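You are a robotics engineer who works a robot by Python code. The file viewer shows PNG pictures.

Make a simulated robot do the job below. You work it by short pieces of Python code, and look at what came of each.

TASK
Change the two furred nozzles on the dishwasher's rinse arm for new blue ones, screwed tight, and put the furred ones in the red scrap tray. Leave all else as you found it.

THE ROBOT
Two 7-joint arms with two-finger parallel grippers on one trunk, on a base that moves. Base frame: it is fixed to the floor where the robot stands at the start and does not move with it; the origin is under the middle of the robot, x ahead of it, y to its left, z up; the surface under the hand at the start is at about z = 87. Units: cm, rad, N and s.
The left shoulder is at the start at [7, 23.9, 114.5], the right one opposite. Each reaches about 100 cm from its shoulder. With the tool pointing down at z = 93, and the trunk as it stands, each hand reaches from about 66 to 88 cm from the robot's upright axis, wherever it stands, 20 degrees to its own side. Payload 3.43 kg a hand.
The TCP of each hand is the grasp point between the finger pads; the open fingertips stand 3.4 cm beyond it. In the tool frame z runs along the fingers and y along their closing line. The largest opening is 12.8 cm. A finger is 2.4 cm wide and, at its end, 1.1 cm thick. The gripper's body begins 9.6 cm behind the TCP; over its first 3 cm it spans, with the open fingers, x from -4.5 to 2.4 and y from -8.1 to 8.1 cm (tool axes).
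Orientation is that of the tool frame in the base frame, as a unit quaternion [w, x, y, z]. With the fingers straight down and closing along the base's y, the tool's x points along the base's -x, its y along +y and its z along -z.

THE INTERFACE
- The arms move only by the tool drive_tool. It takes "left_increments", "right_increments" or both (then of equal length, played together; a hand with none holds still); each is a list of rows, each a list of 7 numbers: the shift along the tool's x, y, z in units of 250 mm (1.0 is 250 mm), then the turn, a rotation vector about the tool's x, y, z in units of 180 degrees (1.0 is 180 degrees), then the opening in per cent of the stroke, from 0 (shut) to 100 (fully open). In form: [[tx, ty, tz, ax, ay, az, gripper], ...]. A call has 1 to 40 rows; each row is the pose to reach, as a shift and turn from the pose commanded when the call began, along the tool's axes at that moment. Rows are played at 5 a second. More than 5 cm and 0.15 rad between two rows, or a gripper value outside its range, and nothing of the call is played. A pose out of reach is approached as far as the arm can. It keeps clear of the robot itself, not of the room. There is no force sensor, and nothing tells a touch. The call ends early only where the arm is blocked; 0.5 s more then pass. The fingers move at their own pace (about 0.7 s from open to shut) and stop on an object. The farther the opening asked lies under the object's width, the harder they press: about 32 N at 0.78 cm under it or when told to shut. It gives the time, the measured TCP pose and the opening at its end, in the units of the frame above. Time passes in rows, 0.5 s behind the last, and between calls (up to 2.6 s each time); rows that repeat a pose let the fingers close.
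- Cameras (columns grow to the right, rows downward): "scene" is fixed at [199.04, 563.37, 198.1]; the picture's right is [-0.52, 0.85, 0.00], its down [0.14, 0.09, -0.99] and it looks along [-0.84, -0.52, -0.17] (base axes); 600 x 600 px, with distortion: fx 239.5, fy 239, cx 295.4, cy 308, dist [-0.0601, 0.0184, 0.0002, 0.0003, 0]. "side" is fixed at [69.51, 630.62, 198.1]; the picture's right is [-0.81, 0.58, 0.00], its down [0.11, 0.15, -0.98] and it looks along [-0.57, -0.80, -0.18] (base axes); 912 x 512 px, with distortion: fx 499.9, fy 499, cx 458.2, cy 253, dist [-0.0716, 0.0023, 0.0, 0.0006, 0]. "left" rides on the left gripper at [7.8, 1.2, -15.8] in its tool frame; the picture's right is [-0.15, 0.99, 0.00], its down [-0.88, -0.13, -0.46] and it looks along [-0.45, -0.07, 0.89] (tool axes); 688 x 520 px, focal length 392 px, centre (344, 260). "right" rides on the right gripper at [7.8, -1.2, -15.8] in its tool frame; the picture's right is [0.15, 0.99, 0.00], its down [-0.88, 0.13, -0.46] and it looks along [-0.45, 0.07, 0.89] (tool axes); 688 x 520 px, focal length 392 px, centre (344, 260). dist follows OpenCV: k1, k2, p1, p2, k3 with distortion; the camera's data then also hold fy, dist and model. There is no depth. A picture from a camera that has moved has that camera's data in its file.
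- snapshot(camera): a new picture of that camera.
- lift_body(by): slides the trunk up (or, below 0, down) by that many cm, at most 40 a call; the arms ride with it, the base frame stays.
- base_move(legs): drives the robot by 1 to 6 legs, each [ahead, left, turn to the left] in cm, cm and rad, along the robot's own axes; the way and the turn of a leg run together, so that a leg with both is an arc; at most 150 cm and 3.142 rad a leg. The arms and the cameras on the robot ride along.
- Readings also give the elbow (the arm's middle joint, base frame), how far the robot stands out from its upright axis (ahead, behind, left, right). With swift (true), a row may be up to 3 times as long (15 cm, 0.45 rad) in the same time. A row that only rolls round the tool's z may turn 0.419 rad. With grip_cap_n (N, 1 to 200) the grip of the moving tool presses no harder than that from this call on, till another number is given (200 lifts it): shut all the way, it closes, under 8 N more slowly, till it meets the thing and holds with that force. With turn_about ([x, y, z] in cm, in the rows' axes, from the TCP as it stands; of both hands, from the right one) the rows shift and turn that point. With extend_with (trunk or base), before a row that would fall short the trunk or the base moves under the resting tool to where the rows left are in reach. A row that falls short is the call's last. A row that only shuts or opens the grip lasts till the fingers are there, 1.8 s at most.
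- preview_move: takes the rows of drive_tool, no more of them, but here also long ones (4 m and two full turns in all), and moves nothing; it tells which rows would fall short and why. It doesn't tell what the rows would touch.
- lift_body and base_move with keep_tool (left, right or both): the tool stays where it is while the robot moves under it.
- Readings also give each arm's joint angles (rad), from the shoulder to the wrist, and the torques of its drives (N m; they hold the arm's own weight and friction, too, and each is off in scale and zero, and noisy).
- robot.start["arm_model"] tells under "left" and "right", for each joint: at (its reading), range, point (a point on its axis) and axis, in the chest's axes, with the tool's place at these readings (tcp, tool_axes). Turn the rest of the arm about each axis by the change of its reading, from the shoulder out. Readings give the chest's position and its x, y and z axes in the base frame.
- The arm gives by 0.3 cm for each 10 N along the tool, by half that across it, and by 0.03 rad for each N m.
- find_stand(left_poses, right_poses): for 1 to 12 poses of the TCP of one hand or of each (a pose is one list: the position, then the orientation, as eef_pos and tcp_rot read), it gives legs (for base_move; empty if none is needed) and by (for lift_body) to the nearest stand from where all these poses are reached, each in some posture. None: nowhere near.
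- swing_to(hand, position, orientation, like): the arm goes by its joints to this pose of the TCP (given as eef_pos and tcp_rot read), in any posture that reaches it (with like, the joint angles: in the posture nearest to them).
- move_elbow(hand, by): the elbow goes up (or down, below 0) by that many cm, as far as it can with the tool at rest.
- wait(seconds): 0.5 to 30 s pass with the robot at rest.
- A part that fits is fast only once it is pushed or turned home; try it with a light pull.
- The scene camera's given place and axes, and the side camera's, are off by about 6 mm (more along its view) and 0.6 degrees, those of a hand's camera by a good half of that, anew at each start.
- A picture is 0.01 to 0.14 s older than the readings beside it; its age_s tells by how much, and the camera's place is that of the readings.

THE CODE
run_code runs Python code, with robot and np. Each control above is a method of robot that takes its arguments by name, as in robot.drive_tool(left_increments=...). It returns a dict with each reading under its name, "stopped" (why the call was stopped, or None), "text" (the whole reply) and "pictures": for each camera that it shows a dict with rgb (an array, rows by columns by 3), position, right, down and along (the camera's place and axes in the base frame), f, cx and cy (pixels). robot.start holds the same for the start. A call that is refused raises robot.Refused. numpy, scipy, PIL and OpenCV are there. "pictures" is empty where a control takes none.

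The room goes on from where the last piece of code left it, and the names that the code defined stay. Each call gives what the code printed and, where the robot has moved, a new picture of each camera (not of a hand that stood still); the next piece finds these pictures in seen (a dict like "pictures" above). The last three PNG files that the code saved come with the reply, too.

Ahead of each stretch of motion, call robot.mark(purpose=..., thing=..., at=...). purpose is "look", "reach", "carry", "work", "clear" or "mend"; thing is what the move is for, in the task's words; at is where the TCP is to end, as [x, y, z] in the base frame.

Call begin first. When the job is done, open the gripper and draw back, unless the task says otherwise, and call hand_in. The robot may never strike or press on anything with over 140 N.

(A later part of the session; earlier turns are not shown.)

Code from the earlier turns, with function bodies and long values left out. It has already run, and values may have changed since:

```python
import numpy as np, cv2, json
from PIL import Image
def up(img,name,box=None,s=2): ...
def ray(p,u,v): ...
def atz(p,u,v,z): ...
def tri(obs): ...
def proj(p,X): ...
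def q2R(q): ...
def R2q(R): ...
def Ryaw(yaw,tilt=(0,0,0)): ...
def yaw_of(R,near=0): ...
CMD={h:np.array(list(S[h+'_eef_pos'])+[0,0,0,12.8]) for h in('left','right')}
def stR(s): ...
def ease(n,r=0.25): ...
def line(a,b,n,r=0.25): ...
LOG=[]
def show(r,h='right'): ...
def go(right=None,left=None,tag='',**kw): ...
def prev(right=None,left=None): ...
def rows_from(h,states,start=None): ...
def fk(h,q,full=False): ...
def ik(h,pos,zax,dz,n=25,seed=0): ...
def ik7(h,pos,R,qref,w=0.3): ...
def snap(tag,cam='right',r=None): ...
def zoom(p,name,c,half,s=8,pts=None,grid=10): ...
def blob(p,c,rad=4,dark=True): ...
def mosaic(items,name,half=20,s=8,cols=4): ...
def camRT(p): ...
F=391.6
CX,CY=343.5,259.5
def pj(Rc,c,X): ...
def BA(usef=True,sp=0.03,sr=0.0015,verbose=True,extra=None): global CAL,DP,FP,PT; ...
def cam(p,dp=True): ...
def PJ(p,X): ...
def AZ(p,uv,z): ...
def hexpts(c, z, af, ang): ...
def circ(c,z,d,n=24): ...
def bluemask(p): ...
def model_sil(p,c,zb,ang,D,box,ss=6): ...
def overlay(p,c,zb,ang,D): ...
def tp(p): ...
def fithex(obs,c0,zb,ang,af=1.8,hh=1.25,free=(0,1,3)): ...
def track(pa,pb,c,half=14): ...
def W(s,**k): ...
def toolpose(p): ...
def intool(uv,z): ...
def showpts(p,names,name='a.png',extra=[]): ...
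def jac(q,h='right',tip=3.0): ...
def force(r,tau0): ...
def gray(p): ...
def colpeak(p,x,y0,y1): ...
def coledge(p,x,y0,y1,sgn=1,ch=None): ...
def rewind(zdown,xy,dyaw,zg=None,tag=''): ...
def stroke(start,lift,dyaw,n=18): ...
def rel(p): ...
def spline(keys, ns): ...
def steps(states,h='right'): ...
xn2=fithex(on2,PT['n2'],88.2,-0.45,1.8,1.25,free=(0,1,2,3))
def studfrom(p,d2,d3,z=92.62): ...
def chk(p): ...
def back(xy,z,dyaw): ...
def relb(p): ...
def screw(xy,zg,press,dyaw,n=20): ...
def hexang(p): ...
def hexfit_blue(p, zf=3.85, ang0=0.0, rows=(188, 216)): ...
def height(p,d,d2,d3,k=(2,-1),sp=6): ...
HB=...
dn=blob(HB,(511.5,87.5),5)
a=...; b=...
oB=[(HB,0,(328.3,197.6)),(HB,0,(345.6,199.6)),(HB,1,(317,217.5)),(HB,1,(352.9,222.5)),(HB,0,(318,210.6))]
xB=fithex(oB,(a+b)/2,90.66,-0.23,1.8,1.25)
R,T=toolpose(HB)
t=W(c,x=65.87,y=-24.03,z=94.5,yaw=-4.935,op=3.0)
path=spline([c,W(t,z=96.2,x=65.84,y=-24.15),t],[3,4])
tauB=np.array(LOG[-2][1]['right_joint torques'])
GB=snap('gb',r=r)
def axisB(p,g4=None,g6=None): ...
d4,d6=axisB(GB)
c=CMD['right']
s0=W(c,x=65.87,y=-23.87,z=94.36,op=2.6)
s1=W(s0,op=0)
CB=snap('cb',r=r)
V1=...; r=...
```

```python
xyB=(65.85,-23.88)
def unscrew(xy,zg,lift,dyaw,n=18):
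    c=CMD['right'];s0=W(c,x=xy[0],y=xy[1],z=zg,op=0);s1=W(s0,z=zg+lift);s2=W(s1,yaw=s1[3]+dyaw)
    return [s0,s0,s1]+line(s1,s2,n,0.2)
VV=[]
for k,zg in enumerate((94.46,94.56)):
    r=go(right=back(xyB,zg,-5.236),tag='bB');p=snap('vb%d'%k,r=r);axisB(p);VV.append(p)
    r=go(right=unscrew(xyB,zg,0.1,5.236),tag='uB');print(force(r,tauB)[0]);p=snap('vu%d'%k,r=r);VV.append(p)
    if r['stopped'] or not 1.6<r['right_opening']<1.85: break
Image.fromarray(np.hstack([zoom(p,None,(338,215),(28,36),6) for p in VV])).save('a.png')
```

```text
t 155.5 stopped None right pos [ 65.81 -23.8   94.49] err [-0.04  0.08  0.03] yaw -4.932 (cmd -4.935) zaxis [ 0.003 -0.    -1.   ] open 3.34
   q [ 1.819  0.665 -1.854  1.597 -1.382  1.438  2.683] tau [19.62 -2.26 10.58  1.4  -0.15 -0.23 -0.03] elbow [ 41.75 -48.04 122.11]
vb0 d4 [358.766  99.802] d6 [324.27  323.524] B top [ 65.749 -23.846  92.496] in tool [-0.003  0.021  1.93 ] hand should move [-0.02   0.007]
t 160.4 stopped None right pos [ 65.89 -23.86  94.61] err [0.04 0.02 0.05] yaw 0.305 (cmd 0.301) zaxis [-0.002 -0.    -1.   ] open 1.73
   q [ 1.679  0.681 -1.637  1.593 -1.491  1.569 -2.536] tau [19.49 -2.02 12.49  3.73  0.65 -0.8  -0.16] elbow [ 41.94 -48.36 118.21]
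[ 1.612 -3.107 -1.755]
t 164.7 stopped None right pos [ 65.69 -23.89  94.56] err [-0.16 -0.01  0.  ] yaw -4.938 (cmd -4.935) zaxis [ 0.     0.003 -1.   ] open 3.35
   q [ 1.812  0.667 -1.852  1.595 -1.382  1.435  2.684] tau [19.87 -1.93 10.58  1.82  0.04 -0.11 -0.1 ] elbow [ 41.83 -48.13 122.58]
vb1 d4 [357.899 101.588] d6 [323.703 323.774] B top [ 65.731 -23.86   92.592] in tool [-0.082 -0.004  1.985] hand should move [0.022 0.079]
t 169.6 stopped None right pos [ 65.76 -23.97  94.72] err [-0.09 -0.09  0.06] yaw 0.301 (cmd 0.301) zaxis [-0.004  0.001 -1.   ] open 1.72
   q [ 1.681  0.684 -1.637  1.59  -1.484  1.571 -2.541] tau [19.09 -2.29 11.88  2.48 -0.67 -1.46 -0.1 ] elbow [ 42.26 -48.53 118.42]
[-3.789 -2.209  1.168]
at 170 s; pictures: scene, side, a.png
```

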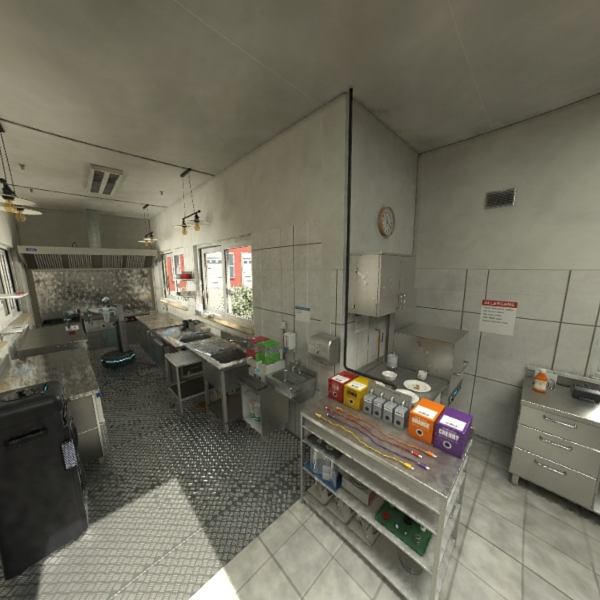

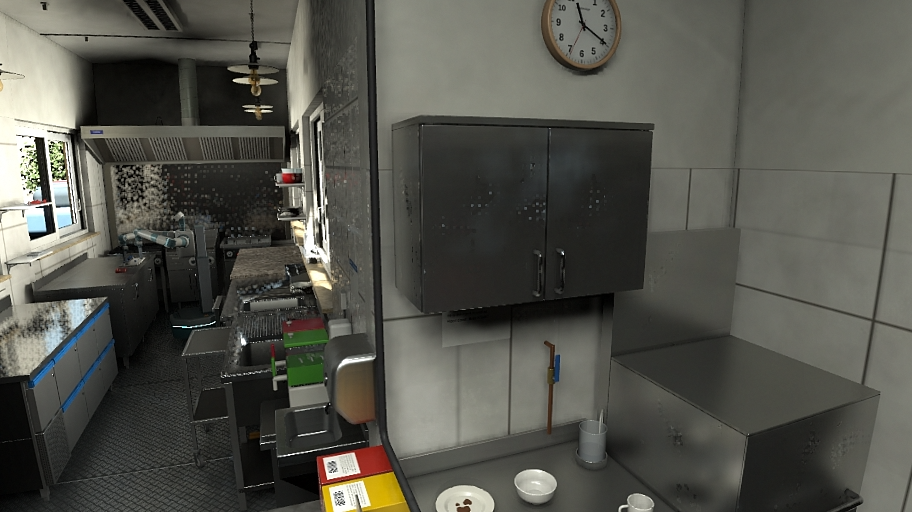

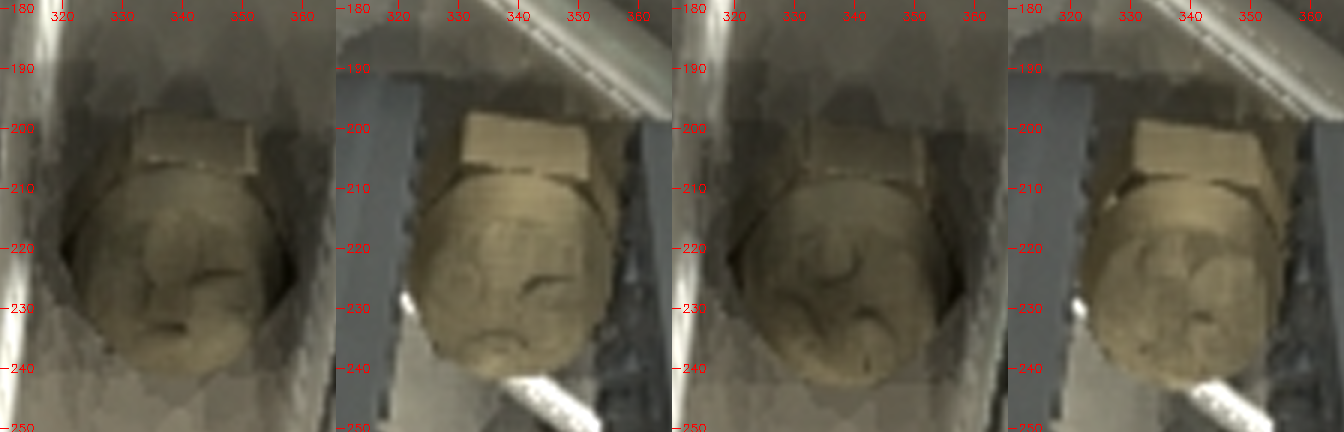

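```python
xyB=(65.83,-23.88)
r=go(right=back(xyB,94.64,-4.189),tag='bB3');V5=snap('vb3',r=r)
rows=unscrew(xyB,94.64,0.3,4.189,n=16);e=rows[-1]
r=go(right=rows+[W(e,z=95.15),W(e,z=95.35)],tag='uB4');print(force(r,tauB)[0])
V6=snap('vu3',r=r)
for p in (V1,VV[1],VV[3],V6): axisB(p)
Image.fromarray(np.hstack([zoom(p,None,(338,215),(36,45),6) for p in (V5,VV[3],V6)])).save('a.png')
```

```text
t 174.0 stopped None right pos [ 65.87 -23.87  94.56] err [ 0.04  0.01 -0.08] yaw -3.891 (cmd -3.888) zaxis [-0.003 -0.003 -1.   ] open 3.32
   q [ 1.775  0.674 -1.784  1.593 -1.415  1.482  1.646] tau [19.83 -1.65 11.19  2.03 -0.13 -0.32 -0.21] elbow [ 42.05 -48.2  120.98]
t 178.7 stopped None right pos [ 65.78 -23.86  95.43] err [-0.05  0.02  0.08] yaw 0.305 (cmd 0.301) zaxis [-0.006 -0.001 -1.   ] open 1.72
   q [ 1.679  0.682 -1.62   1.588 -1.485  1.588 -2.539] tau [19.99 -1.6  11.44  2.2   0.12 -0.17 -0.1 ] elbow [ 42.14 -48.44 118.17]
[ 1.265 -0.057 -2.075]
v1 d4 [235.242 152.042] d6 [425.272 290.133] B top [ 65.767 -23.866  92.543] in tool [-0.017 -0.011  1.974] hand should move [ 0.02  -0.006]
vu0 d4 [235.246 152.244] d6 [425.13  290.182] B top [ 65.903 -23.877  92.574] in tool [-0.03  -0.015  1.989] hand should move [ 0.033 -0.005]
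vu1 d4 [235.964 153.704] d6 [424.391 289.913] B top [ 65.821 -23.96   92.555] in tool [-0.119 -0.009  2.137] hand should move [0.116 0.027]
vu3 d4 [239.048 148.268] d6 [422.86  283.106] B top [ 65.827 -23.835  92.631] in tool [ 0.    -0.013  2.701] hand should move [ 0.004 -0.013]
at 179 s; pictures: scene, right, side, a.png
```

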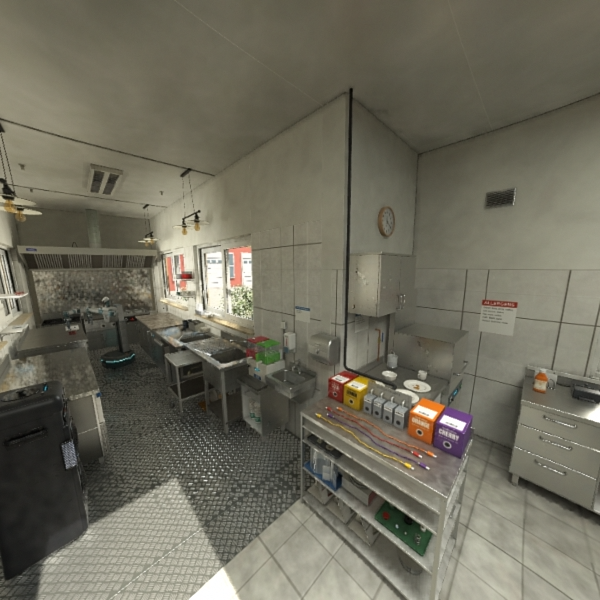

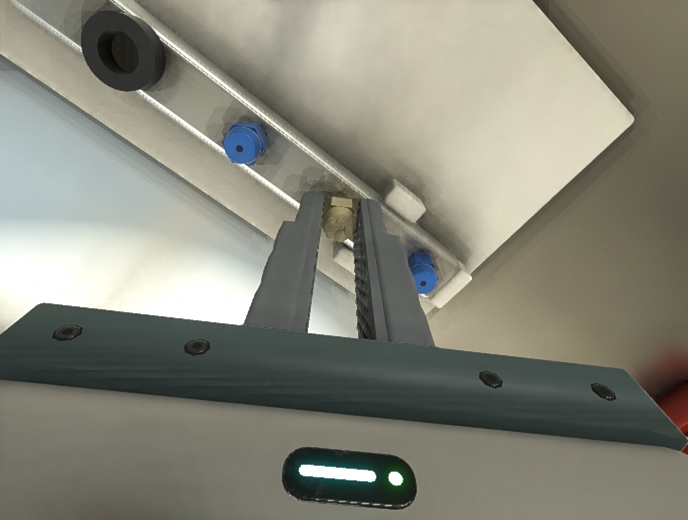

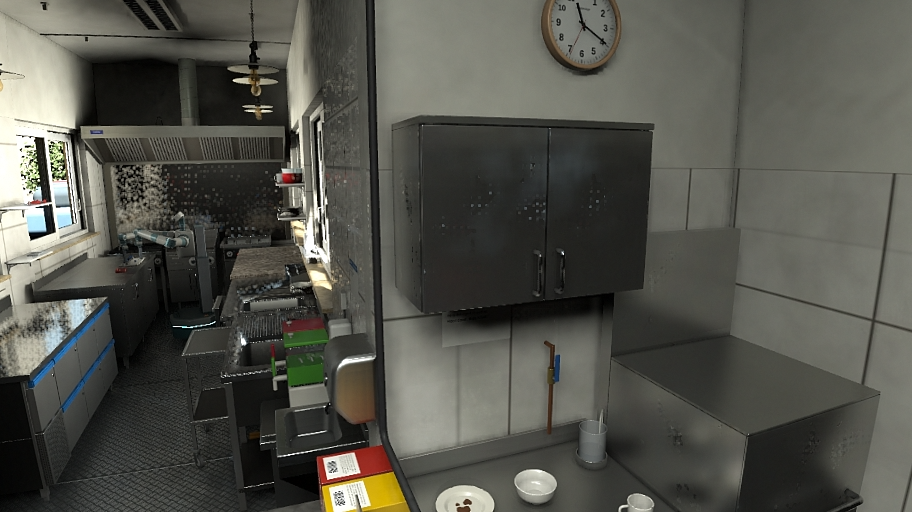

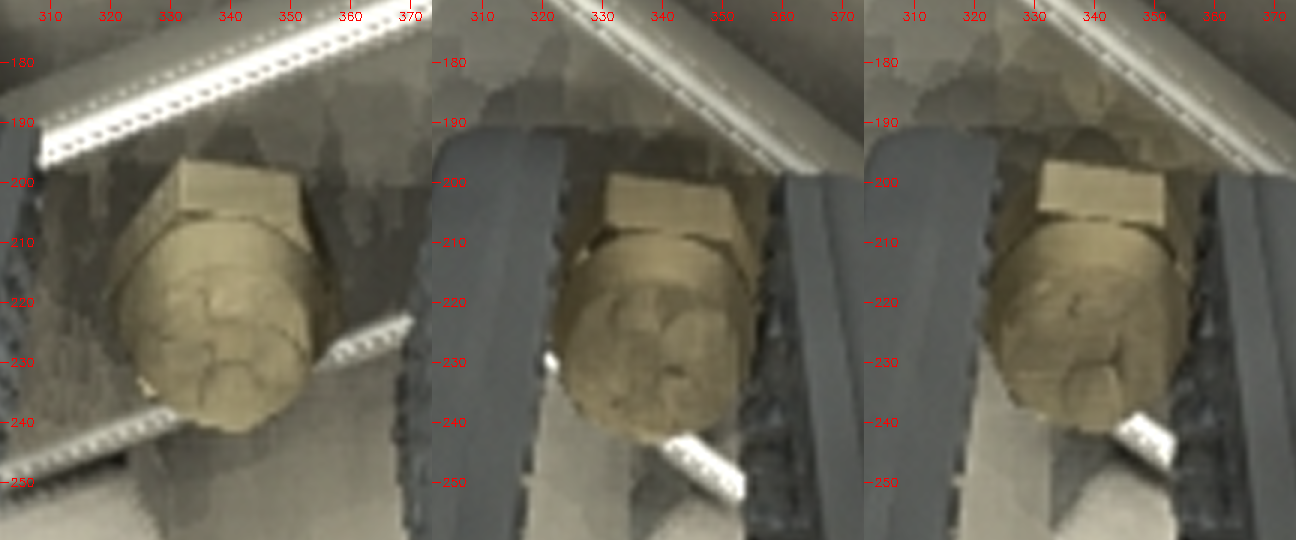

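```python
c=CMD['right'];tl=(0.05,-0.08)
robot.mark(purpose='carry',thing='second furred nozzle to the red scrap tray',at=[69.3,13.7,91.5])
path=spline([c,W(c,z=98.6),W(c,x=66.3,y=-16,z=100.6,yaw=0.2,tx=0.01,ty=-0.02),W(c,x=68.5,y=6,z=100,yaw=-0.08,tx=tl[0],ty=tl[1]),W(c,x=69.3,y=13.7,z=96.5,yaw=-0.15,tx=tl[0],ty=tl[1])],[4,4,7,6])
steps(path);pr=prev(right=path+[W(path[-1],z=91.5)])
if 'every row' in pr['text']:
    r=go(right=path,tag='tray2')
    T3=snap('t3',r=r);tp(T3)
    R,T=toolpose(T3)
    foot=[PJ(T3,circ(np.array([69.6,13.9]),87.5,2.1))]+[PJ(T3,[[69.6+a*np.cos(-.15)-b*np.sin(-.15),13.9+a*np.sin(-.15)+b*np.cos(-.15),87.8] for a,b in[(-1.2,-2.8),(1.2,-2.8),(1.2,2.8),(-1.2,2.8)]])]
    zoom(T3,'a.png',(350,200),(140,110),4,pts=foot+[PJ(T3,X) for X in([65.8,9.81,90],[67.93,21.47,90],[74.43,8.26,90],[72.45,15.35,89.4])])
```

```text
rows 21 max step 3.68 cm 0.050 rad
every row is in reach
t 183.4 stopped None right pos [69.3  13.7  96.57] err [0.   0.   0.07] yaw -0.144 (cmd -0.150) zaxis [ 0.084  0.05  -0.995] open 1.72
   q [ 1.696 -0.099 -1.618  1.014 -1.485  1.501 -1.881] tau [22.59  0.54  8.53  2.28 -0.13 -0.47 -0.09] elbow [ 49.04 -16.45 119.33]
t3 tool from cam [69.178 13.701 96.496] cmd [69.3  13.7  96.5  -0.15] yaw -0.1457 [ 0.082  0.051 -0.995]
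at 183 s; pictures: scene, right, side, a.png
```

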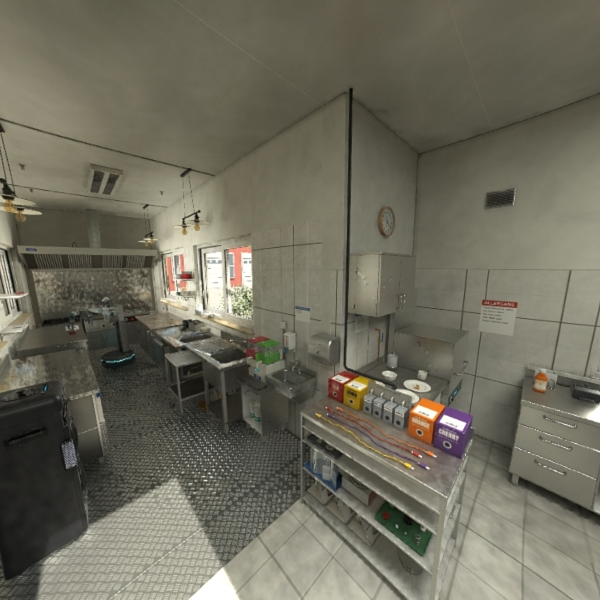

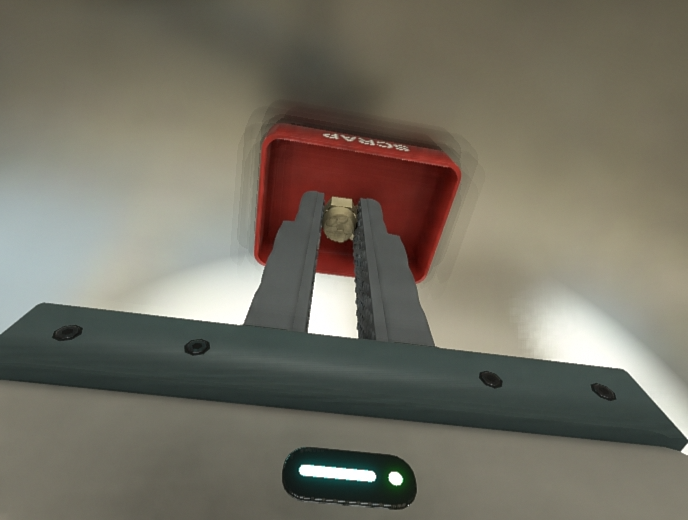

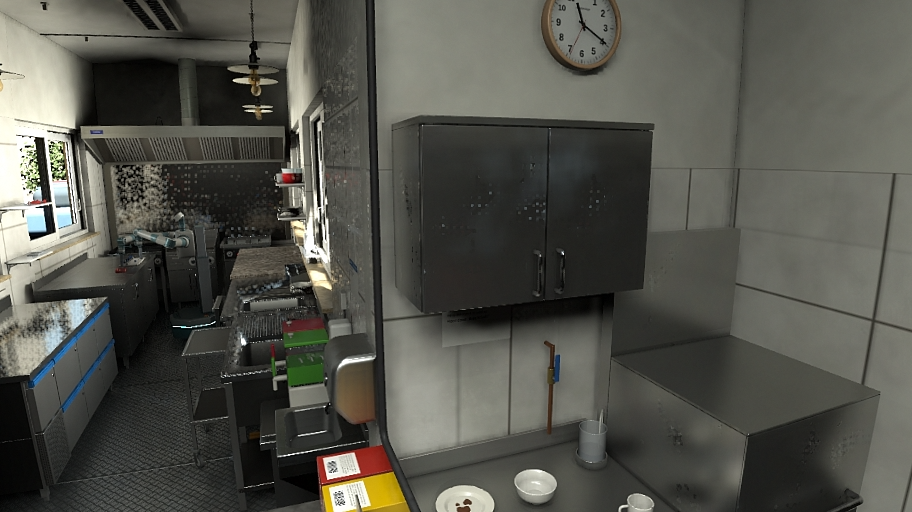

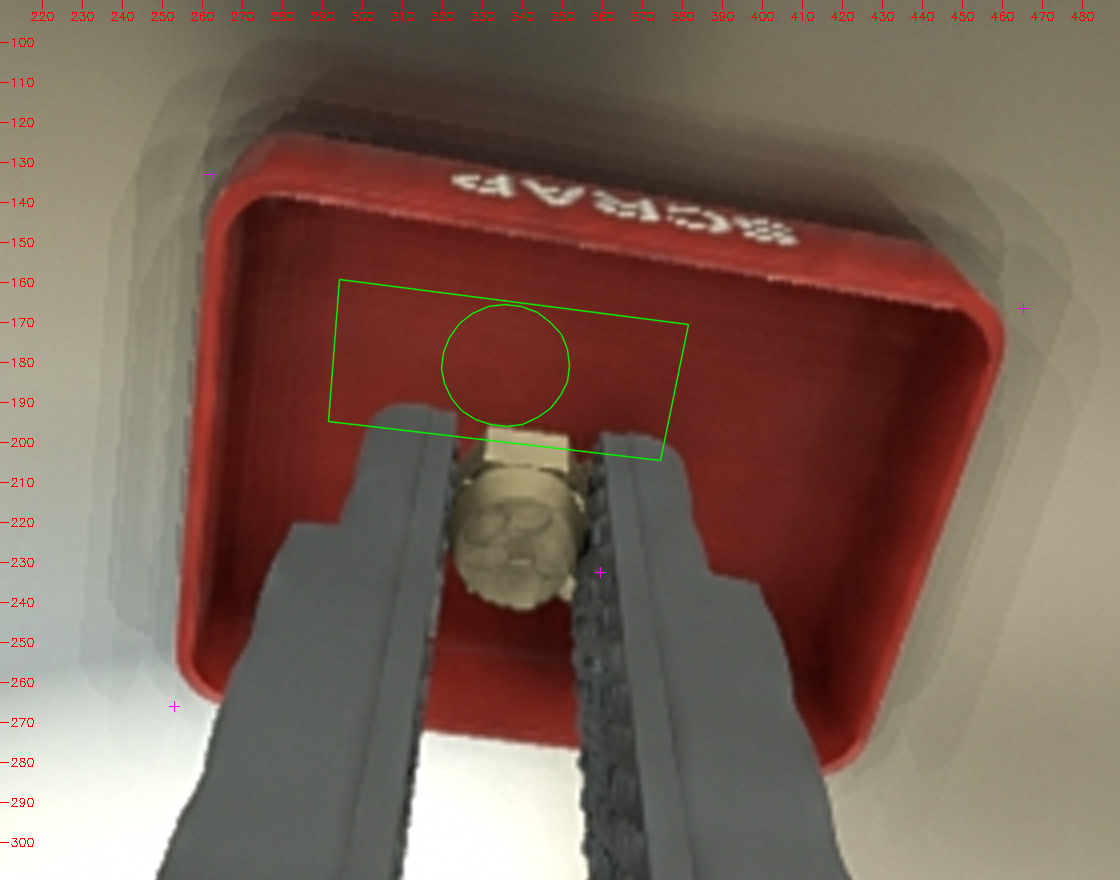

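```python
c=CMD['right'];t=W(c,x=69.4,y=13.7,z=91.5)
r=go(right=line(c,t,6,0.35)+[t,W(t,op=3.3),W(t,op=3.3)],tag='drop2')
T4=snap('t4',r=r)
zoom(T4,'a.png',(350,220),(130,100),4)
```

```text
t 185.4 stopped None right pos [69.26 13.83 91.34] err [-0.14  0.13 -0.16] yaw -0.144 (cmd -0.150) zaxis [ 0.08   0.05  -0.996] open 3.35
   q [ 1.63  -0.099 -1.655  1.021 -1.527  1.442 -1.874] tau [22.27 -0.14  8.89  2.54 -0.08 -0.43 -0.09] elbow [ 49.25 -16.36 116.34]
at 185 s; pictures: scene, right, side, a.png
```

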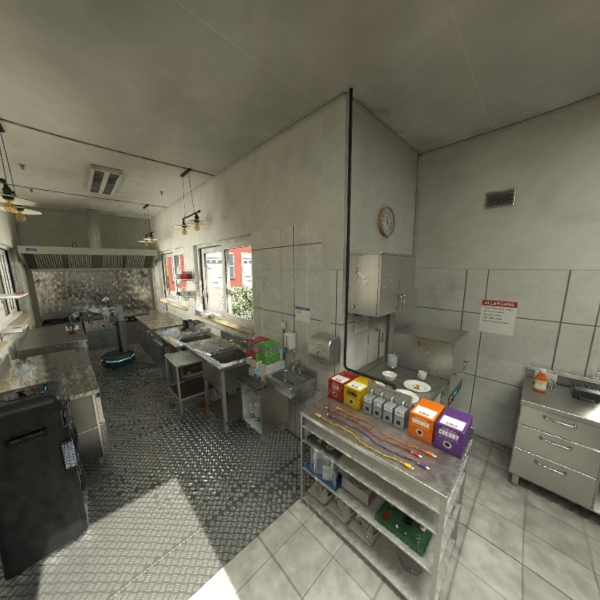

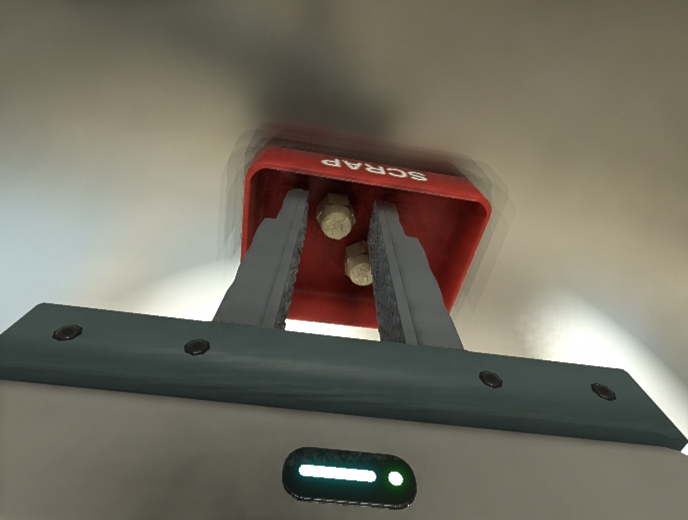

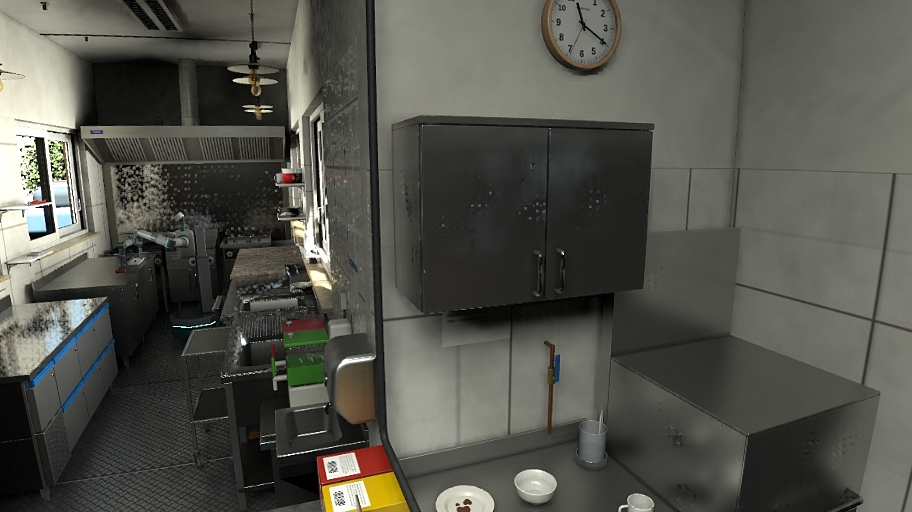

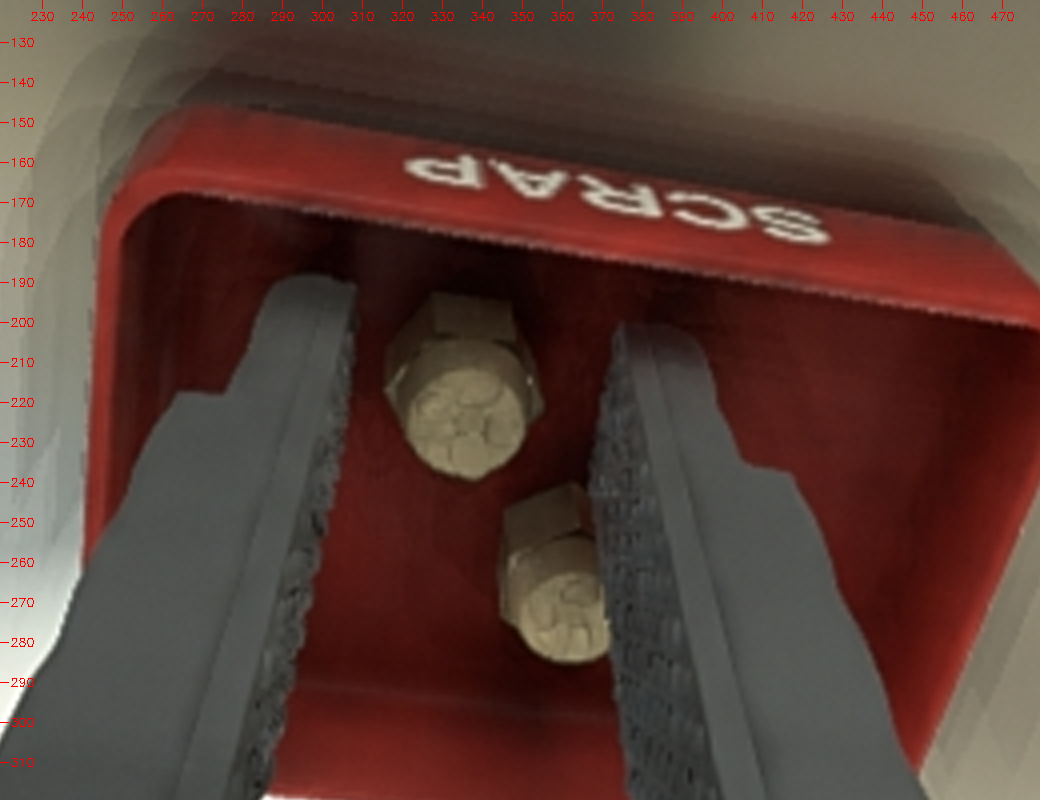

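```python
c=CMD['right']
robot.mark(purpose='reach',thing='second new blue nozzle',at=[55.7,-30.25,92.15])
path=spline([c,W(c,z=96.6,x=69.2,y=13.5),W(c,x=66,y=4,z=100,tx=0.03,ty=-0.05,yaw=-0.1),W(c,x=56.8,y=-25,z=99,yaw=0.008,tx=0,ty=0),W(c,x=55.72,y=-30.22,z=95.1,yaw=0.008,tx=0,ty=0)],[4,4,10,6])
steps(path);pr=prev(right=path)
if 'every row' in pr['text']:
    r=go(right=path,tag='n2hover')
    N4=snap('n2h',r=r);R,T=tp(N4)
    d=blob(N4,PJ(N4,[xn2[0],xn2[1],90.33])[0],5);print(d,'in tool',intool(d,T[2]-90.33),'world',AZ(N4,d,90.33),'axis',T+R[:,2]*5.5)
    zoom(N4,'a.png',(340,205),(45,45),11,pts=overlay(N4,xn2,xn2[2],xn2[3],[1.8,1.25,1.45,1.9])+[d])
```

```text
rows 24 max step 3.63 cm 0.020 rad
every row is in reach
t 190.6 stopped None right pos [ 55.66 -30.29  95.04] err [-0.06 -0.07 -0.06] yaw 0.008 (cmd 0.008) zaxis [ 0.002  0.002 -1.   ] open 3.35
   q [ 1.709  0.951 -1.63   1.953 -1.48   1.587 -2.149] tau [15.64 -1.71 10.94  2.75  0.04 -0.16 -0.06] elbow [ 34.29 -56.95 118.15]
n2h tool from cam [ 55.668 -30.273  95.025] cmd [ 55.72  -30.22   95.1     0.008] yaw 0.0075 [ 0.001  0.002 -1.   ]
[338.477 209.525] in tool [-0.086 -0.034  4.695] world [ 55.762 -30.297  90.33 ] axis [ 55.676 -30.262  89.525]
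at 191 s; pictures: scene, right, side, a.png
```

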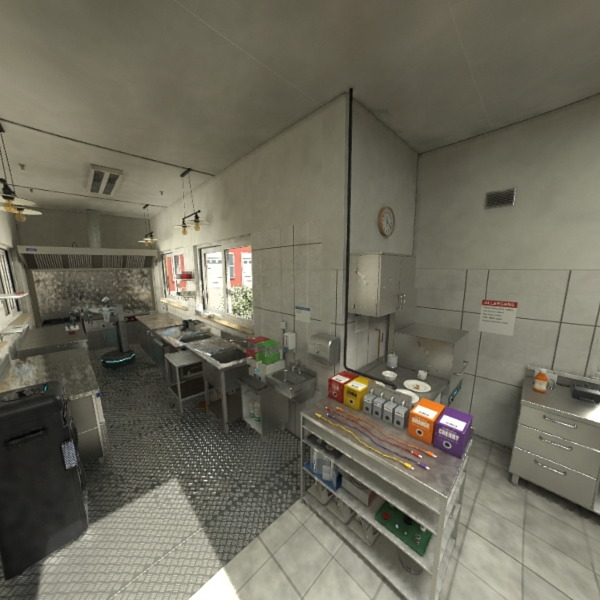

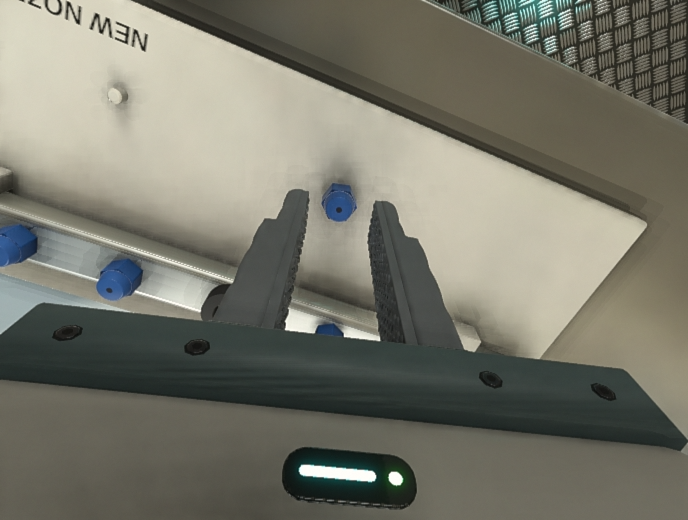

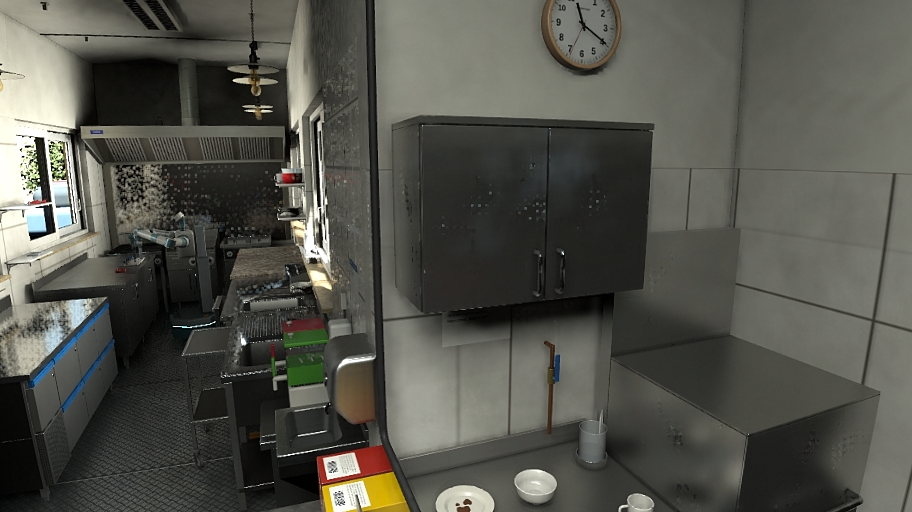

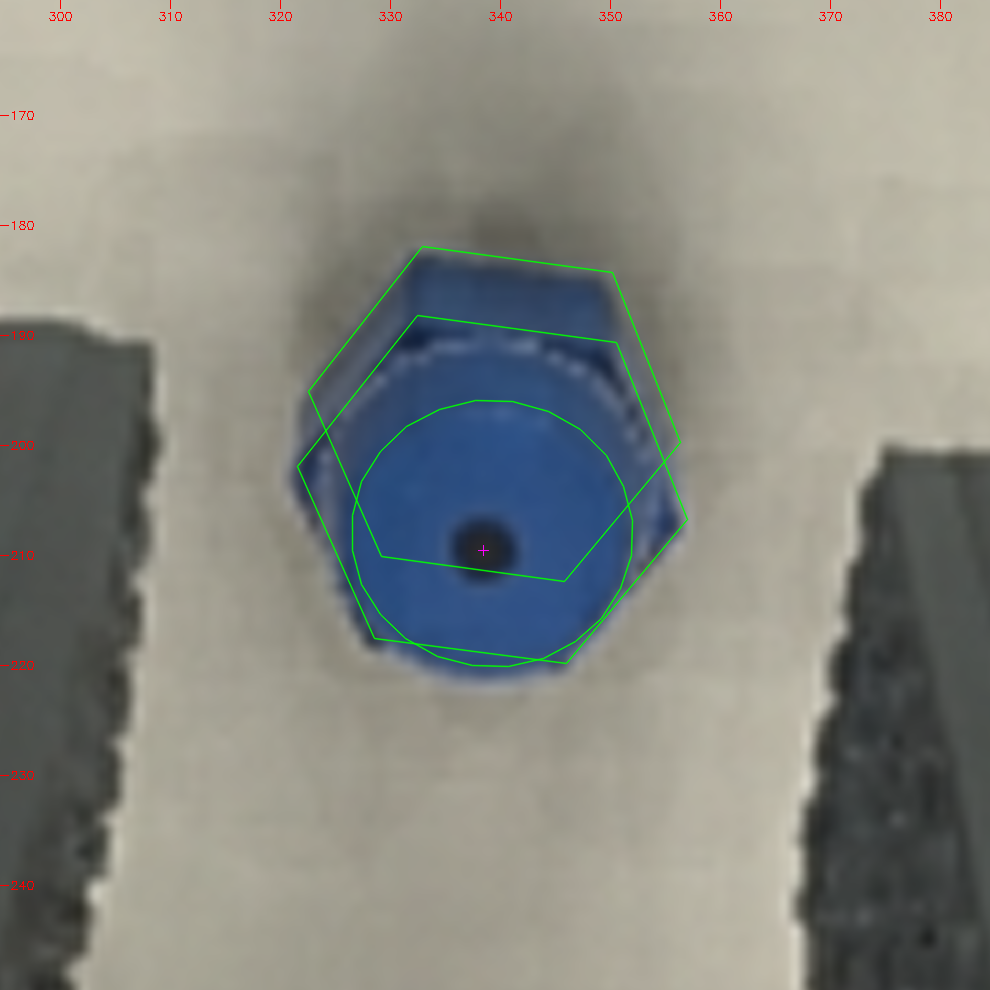

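```python
c=CMD['right'];t=W(c,z=92.17,x=c[0]+0.06,y=c[1]-0.03,op=2.8)
r=go(right=line(c,t,5,0.35)+[t,W(t,op=0),W(t,op=0)],tag='gripn2')
N5=snap('n2g',r=r);R,T=tp(N5)
d=blob(N5,(338,229),5);print(d,'in tool',intool(d,T[2]-90.33))
if 1.6<r['right_opening']<1.85 and np.linalg.norm(d-[338.6,228.5])<3:
    c=CMD['right']
    robot.mark(purpose='carry',thing='new blue nozzle onto the second stud of the rinse arm',at=[65.83,-23.88,94.7])
    path=spline([c,W(c,z=95.6),W(c,x=60,y=-26.8,z=98.2,yaw=0.15),W(c,x=65.5,y=-24,z=97.4,yaw=0.301),W(c,x=65.83,y=-23.88,z=95.8,yaw=0.301)],[4,3,5,4])
    steps(path)
    r=go(right=path,tag='hoverB2');print(force(r,tauB)[0]);tauB2=np.array(r['right_joint torques'])
    W1=snap('w1',r=r);tp(W1);axisB(W1);print('dot',blob(W1,(338,229),5))
    Image.fromarray(np.hstack([zoom(p,None,(338,215),(36,45),6) for p in (N5,V6,W1)])).save('a.png')
```

```text
t 192.6 stopped None right pos [ 55.85 -30.55  92.2 ] err [ 0.07 -0.3   0.03] yaw 0.006 (cmd 0.008) zaxis [-0.004  0.002 -1.   ] open 1.71
   q [ 1.658  0.951 -1.655  1.951 -1.529  1.541 -2.152] tau [16.13 -1.95 11.26  3.39 -0.02 -0.27 -0.11] elbow [ 34.7  -57.07 117.02]
n2g tool from cam [ 55.741 -30.478  92.188] cmd [ 55.78  -30.25   92.17    0.008] yaw 0.0058 [-0.004  0.001 -1.   ]
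[338.51  228.596] in tool [-0.052 -0.002  1.858]
rows 16 max step 2.53 cm 0.060 rad
t 196.3 stopped None right pos [ 65.79 -24.1   95.85] err [-0.04 -0.22  0.05] yaw 0.299 (cmd 0.301) zaxis [ 0.    -0.002 -1.   ] open 1.71
   q [ 1.696  0.684 -1.621  1.592 -1.478  1.593 -2.536] tau [19.69 -2.24 11.68  1.9   0.07 -0.21 -0.18] elbow [ 42.14 -48.69 118.59]
[ 0.969 -0.151 -1.791]
w1 tool from cam [ 65.77  -24.052  95.816] cmd [ 65.83  -23.88   95.8     0.301] yaw 0.2993 [ 0.001 -0.001 -1.   ]
w1 d4 [243.769 146.368] d6 [423.374 278.358] B top [ 65.731 -23.965  92.597] in tool [0.013 0.1   3.218] hand should move [-0.042  0.092]
dot [338.478 228.601]
at 196 s; pictures: scene, right, side, a.png
```

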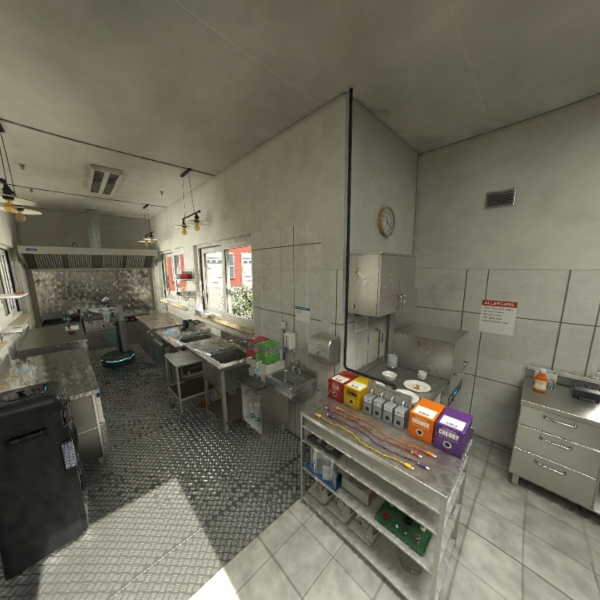

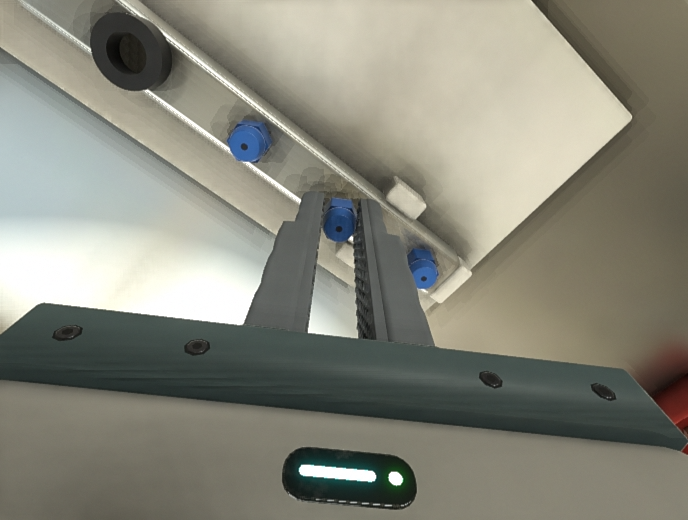

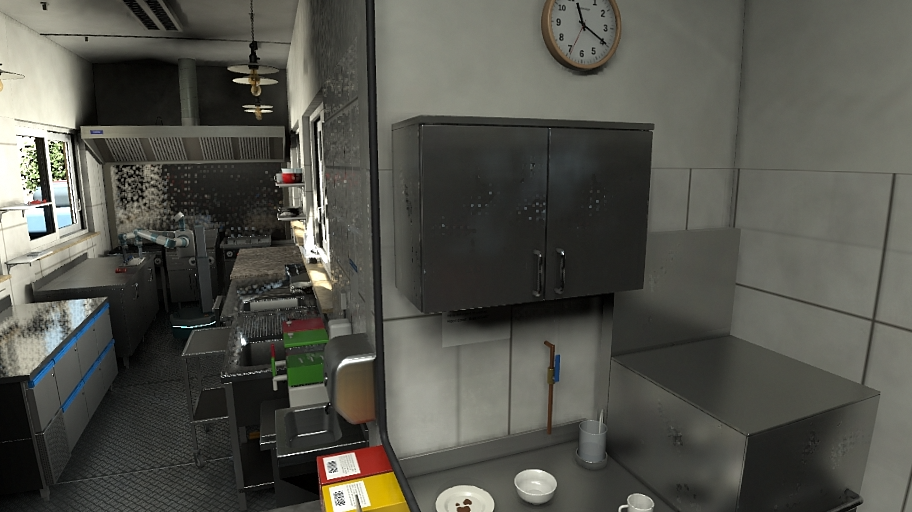

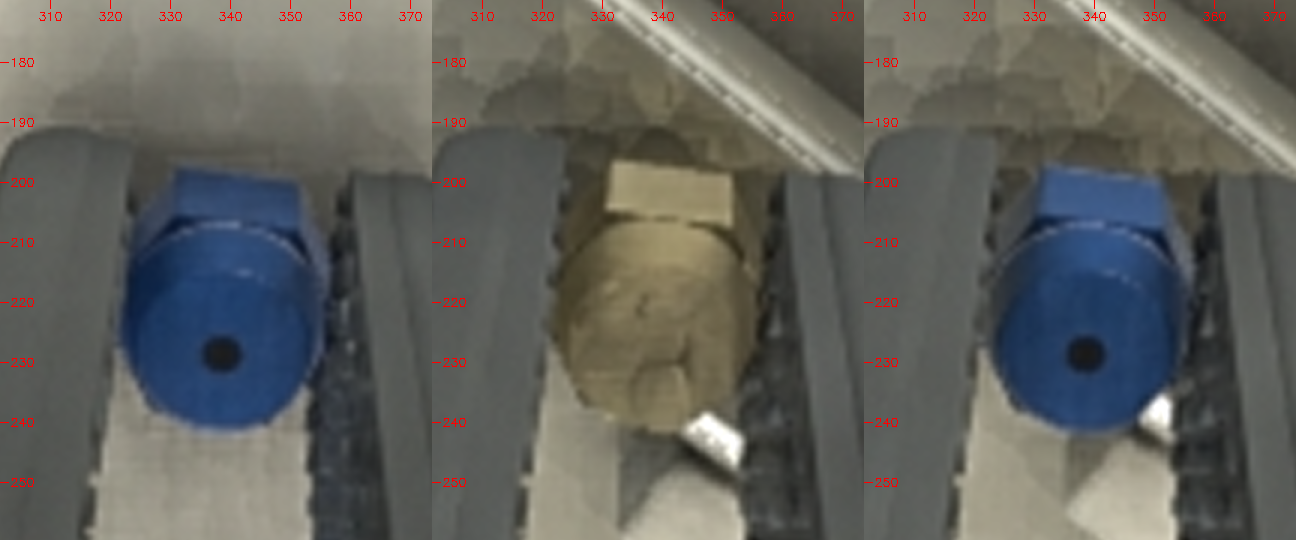

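```python
c=CMD['right'];t1=W(c,x=65.77,y=-23.80,z=95.5);t=W(t1,z=94.6)
r=go(right=[t1]+line(t1,t,5,0.2),tag='seatB');print(force(r,tauB2)[0])
W2=snap('w2',r=r);tp(W2)
def hB(p):
    d4,d6=axisB(p);d=blob(p,(338,229),6);h=height(p,d,d4,d6,k=(.5,.5),sp=12);print('  dot',d,'above neighbours %.3f'%h[0],'resid',h[1]);return h[0]
hB(W2)
zoom(W2,'a.png',(338,215),(110,80),5)
```

```text
t 197.6 stopped None right pos [ 65.73 -23.9   94.66] err [-0.04 -0.1   0.06] yaw 0.299 (cmd 0.301) zaxis [ 0.001 -0.004 -1.   ] open 1.71
   q [ 1.681  0.682 -1.627  1.597 -1.491  1.581 -2.529] tau [17.91 -2.57 10.79  3.5   0.73 -0.49 -0.09] elbow [ 42.34 -48.41 117.91]
[ 1.48  -2.278  2.81 ]
w2 tool from cam [ 65.697 -23.832  94.679] cmd [ 65.77  -23.8    94.6     0.301] yaw 0.2991 [ 0.    -0.003 -1.   ]
w2 d4 [236.169 151.146] d6 [424.572 288.613] B top [ 65.721 -23.847  92.532] in tool [-0.019 -0.015  2.147] hand should move [ 0.023 -0.009]
  dot [338.469 228.593] above neighbours 0.370 resid [ 0.003 -0.008]
at 198 s; pictures: scene, right, side, a.png
```

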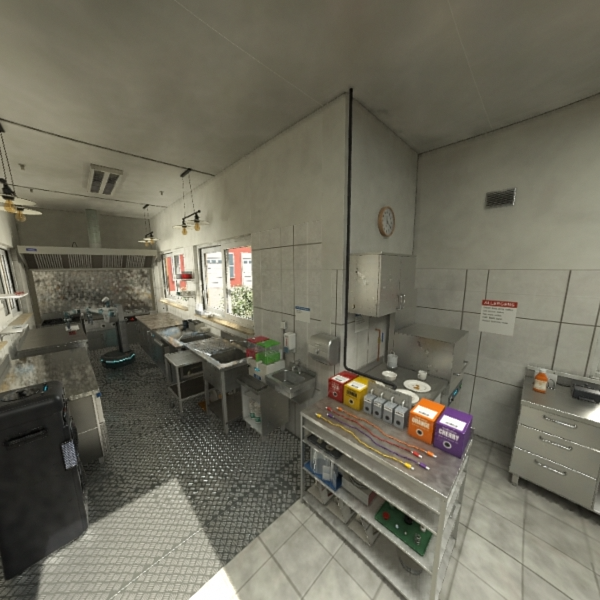

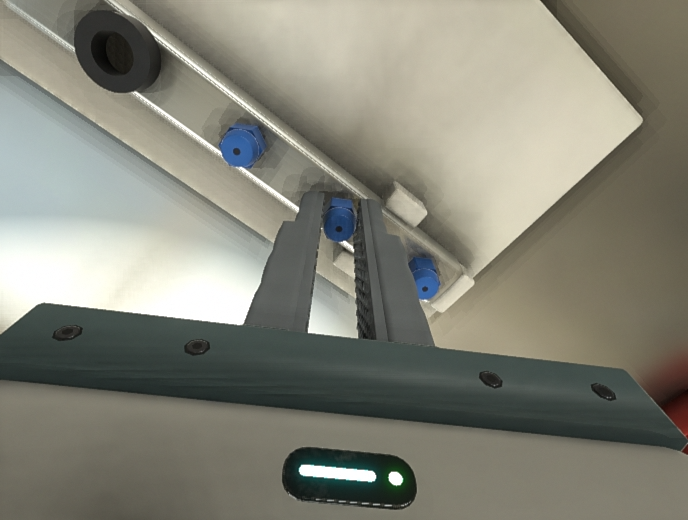

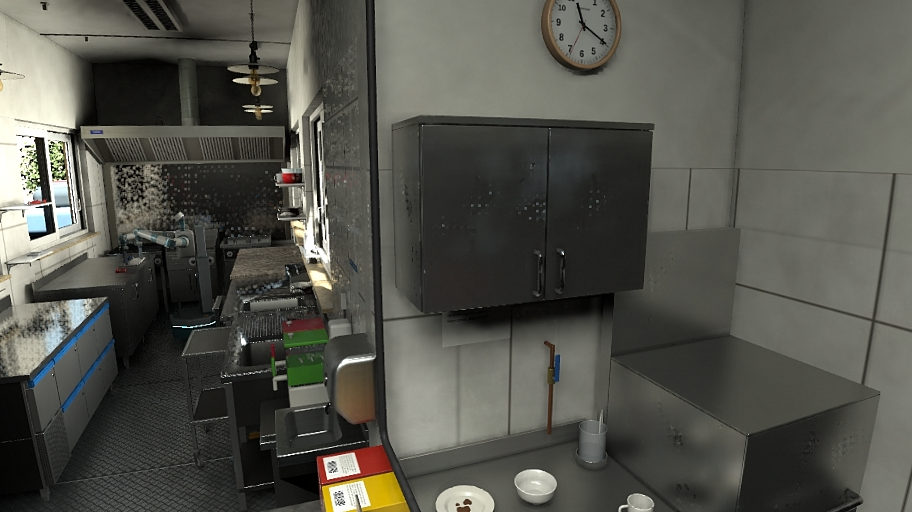

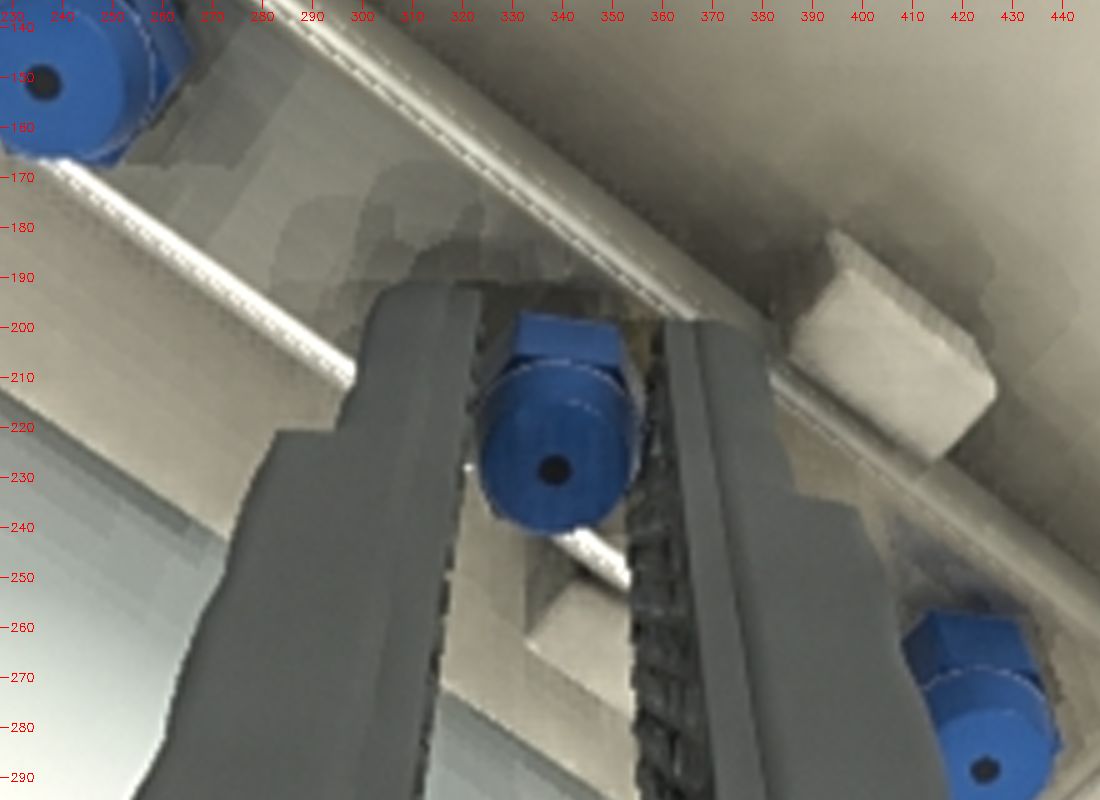

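```python
robot.mark(purpose='work',thing='new blue nozzle: screw it onto the second stud',at=[65.8,-23.88,94.4])
xyB=(65.81,-23.87)
c=CMD['right'];s0=W(c,x=xyB[0],y=xyB[1],z=94.48);s1=W(s0,yaw=c[3]-5.236)
r=go(right=[s0]+line(s0,s1,22,0.22),tag='sB1');print(force(r,tauB2)[0])
WW=[];hprev=0.37
for k,zg in enumerate((94.52,94.46,94.42)):
    p=snap('ws%d'%k,r=r);hB(p);WW.append(p)
    if r['stopped'] or not 1.6<r['right_opening']<1.8 or r['right_joint torques'][6]>0.1: print('halt');break
    r=go(right=back(xyB,zg,5.236),tag='bB');p=snap('wb%d'%k,r=r);h=hB(p);WW.append(p)
    if k==2 or not 0.06<hprev-h<0.16: break
    hprev=h
    r=go(right=screw(xyB,zg,0.13,-5.236),tag='sB');print(force(r,tauB2)[0])
Image.fromarray(np.hstack([zoom(p,None,(338,215),(24,34),5) for p in WW])).save('a.png')
```

```text
t 202.6 stopped None right pos [ 65.91 -23.75  94.64] err [0.1  0.12 0.16] yaw -4.933 (cmd -4.935) zaxis [ 0.004 -0.002 -1.   ] open 1.71
   q [ 1.81   0.667 -1.838  1.597 -1.391  1.445  2.684] tau [17.3  -2.59  8.49  1.97  0.62  0.24 -0.04] elbow [ 41.81 -47.96 121.91]
[2.365 0.275 4.095]
ws0 d4 [358.734 100.018] d6 [323.09  322.414] B top [ 65.828 -23.787  92.573] in tool [-0.022 -0.011  2.051] hand should move [0.016 0.019]
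  dot [338.347 228.615] above neighbours 0.270 resid [-0.001  0.   ]
t 206.9 stopped None right pos [ 65.86 -23.9   94.47] err [ 0.05 -0.03 -0.05] yaw 0.305 (cmd 0.301) zaxis [-0.002 -0.    -1.   ] open 3.35
   q [ 1.667  0.684 -1.625  1.593 -1.497  1.574 -2.538] tau [19.27 -1.32 11.55  2.79 -0.1  -0.18 -0.15] elbow [ 42.07 -48.61 118.04]
wb0 d4 [235.819 152.383] d6 [427.85 284.7 ] B top [ 65.716 -23.853  92.288] in tool [0.061 0.043 2.205] hand should move [-0.071  0.023]
  dot [338.652 229.59 ] above neighbours 0.727 resid [-0.02   0.045]
at 207 s; pictures: scene, right, side, a.png
```

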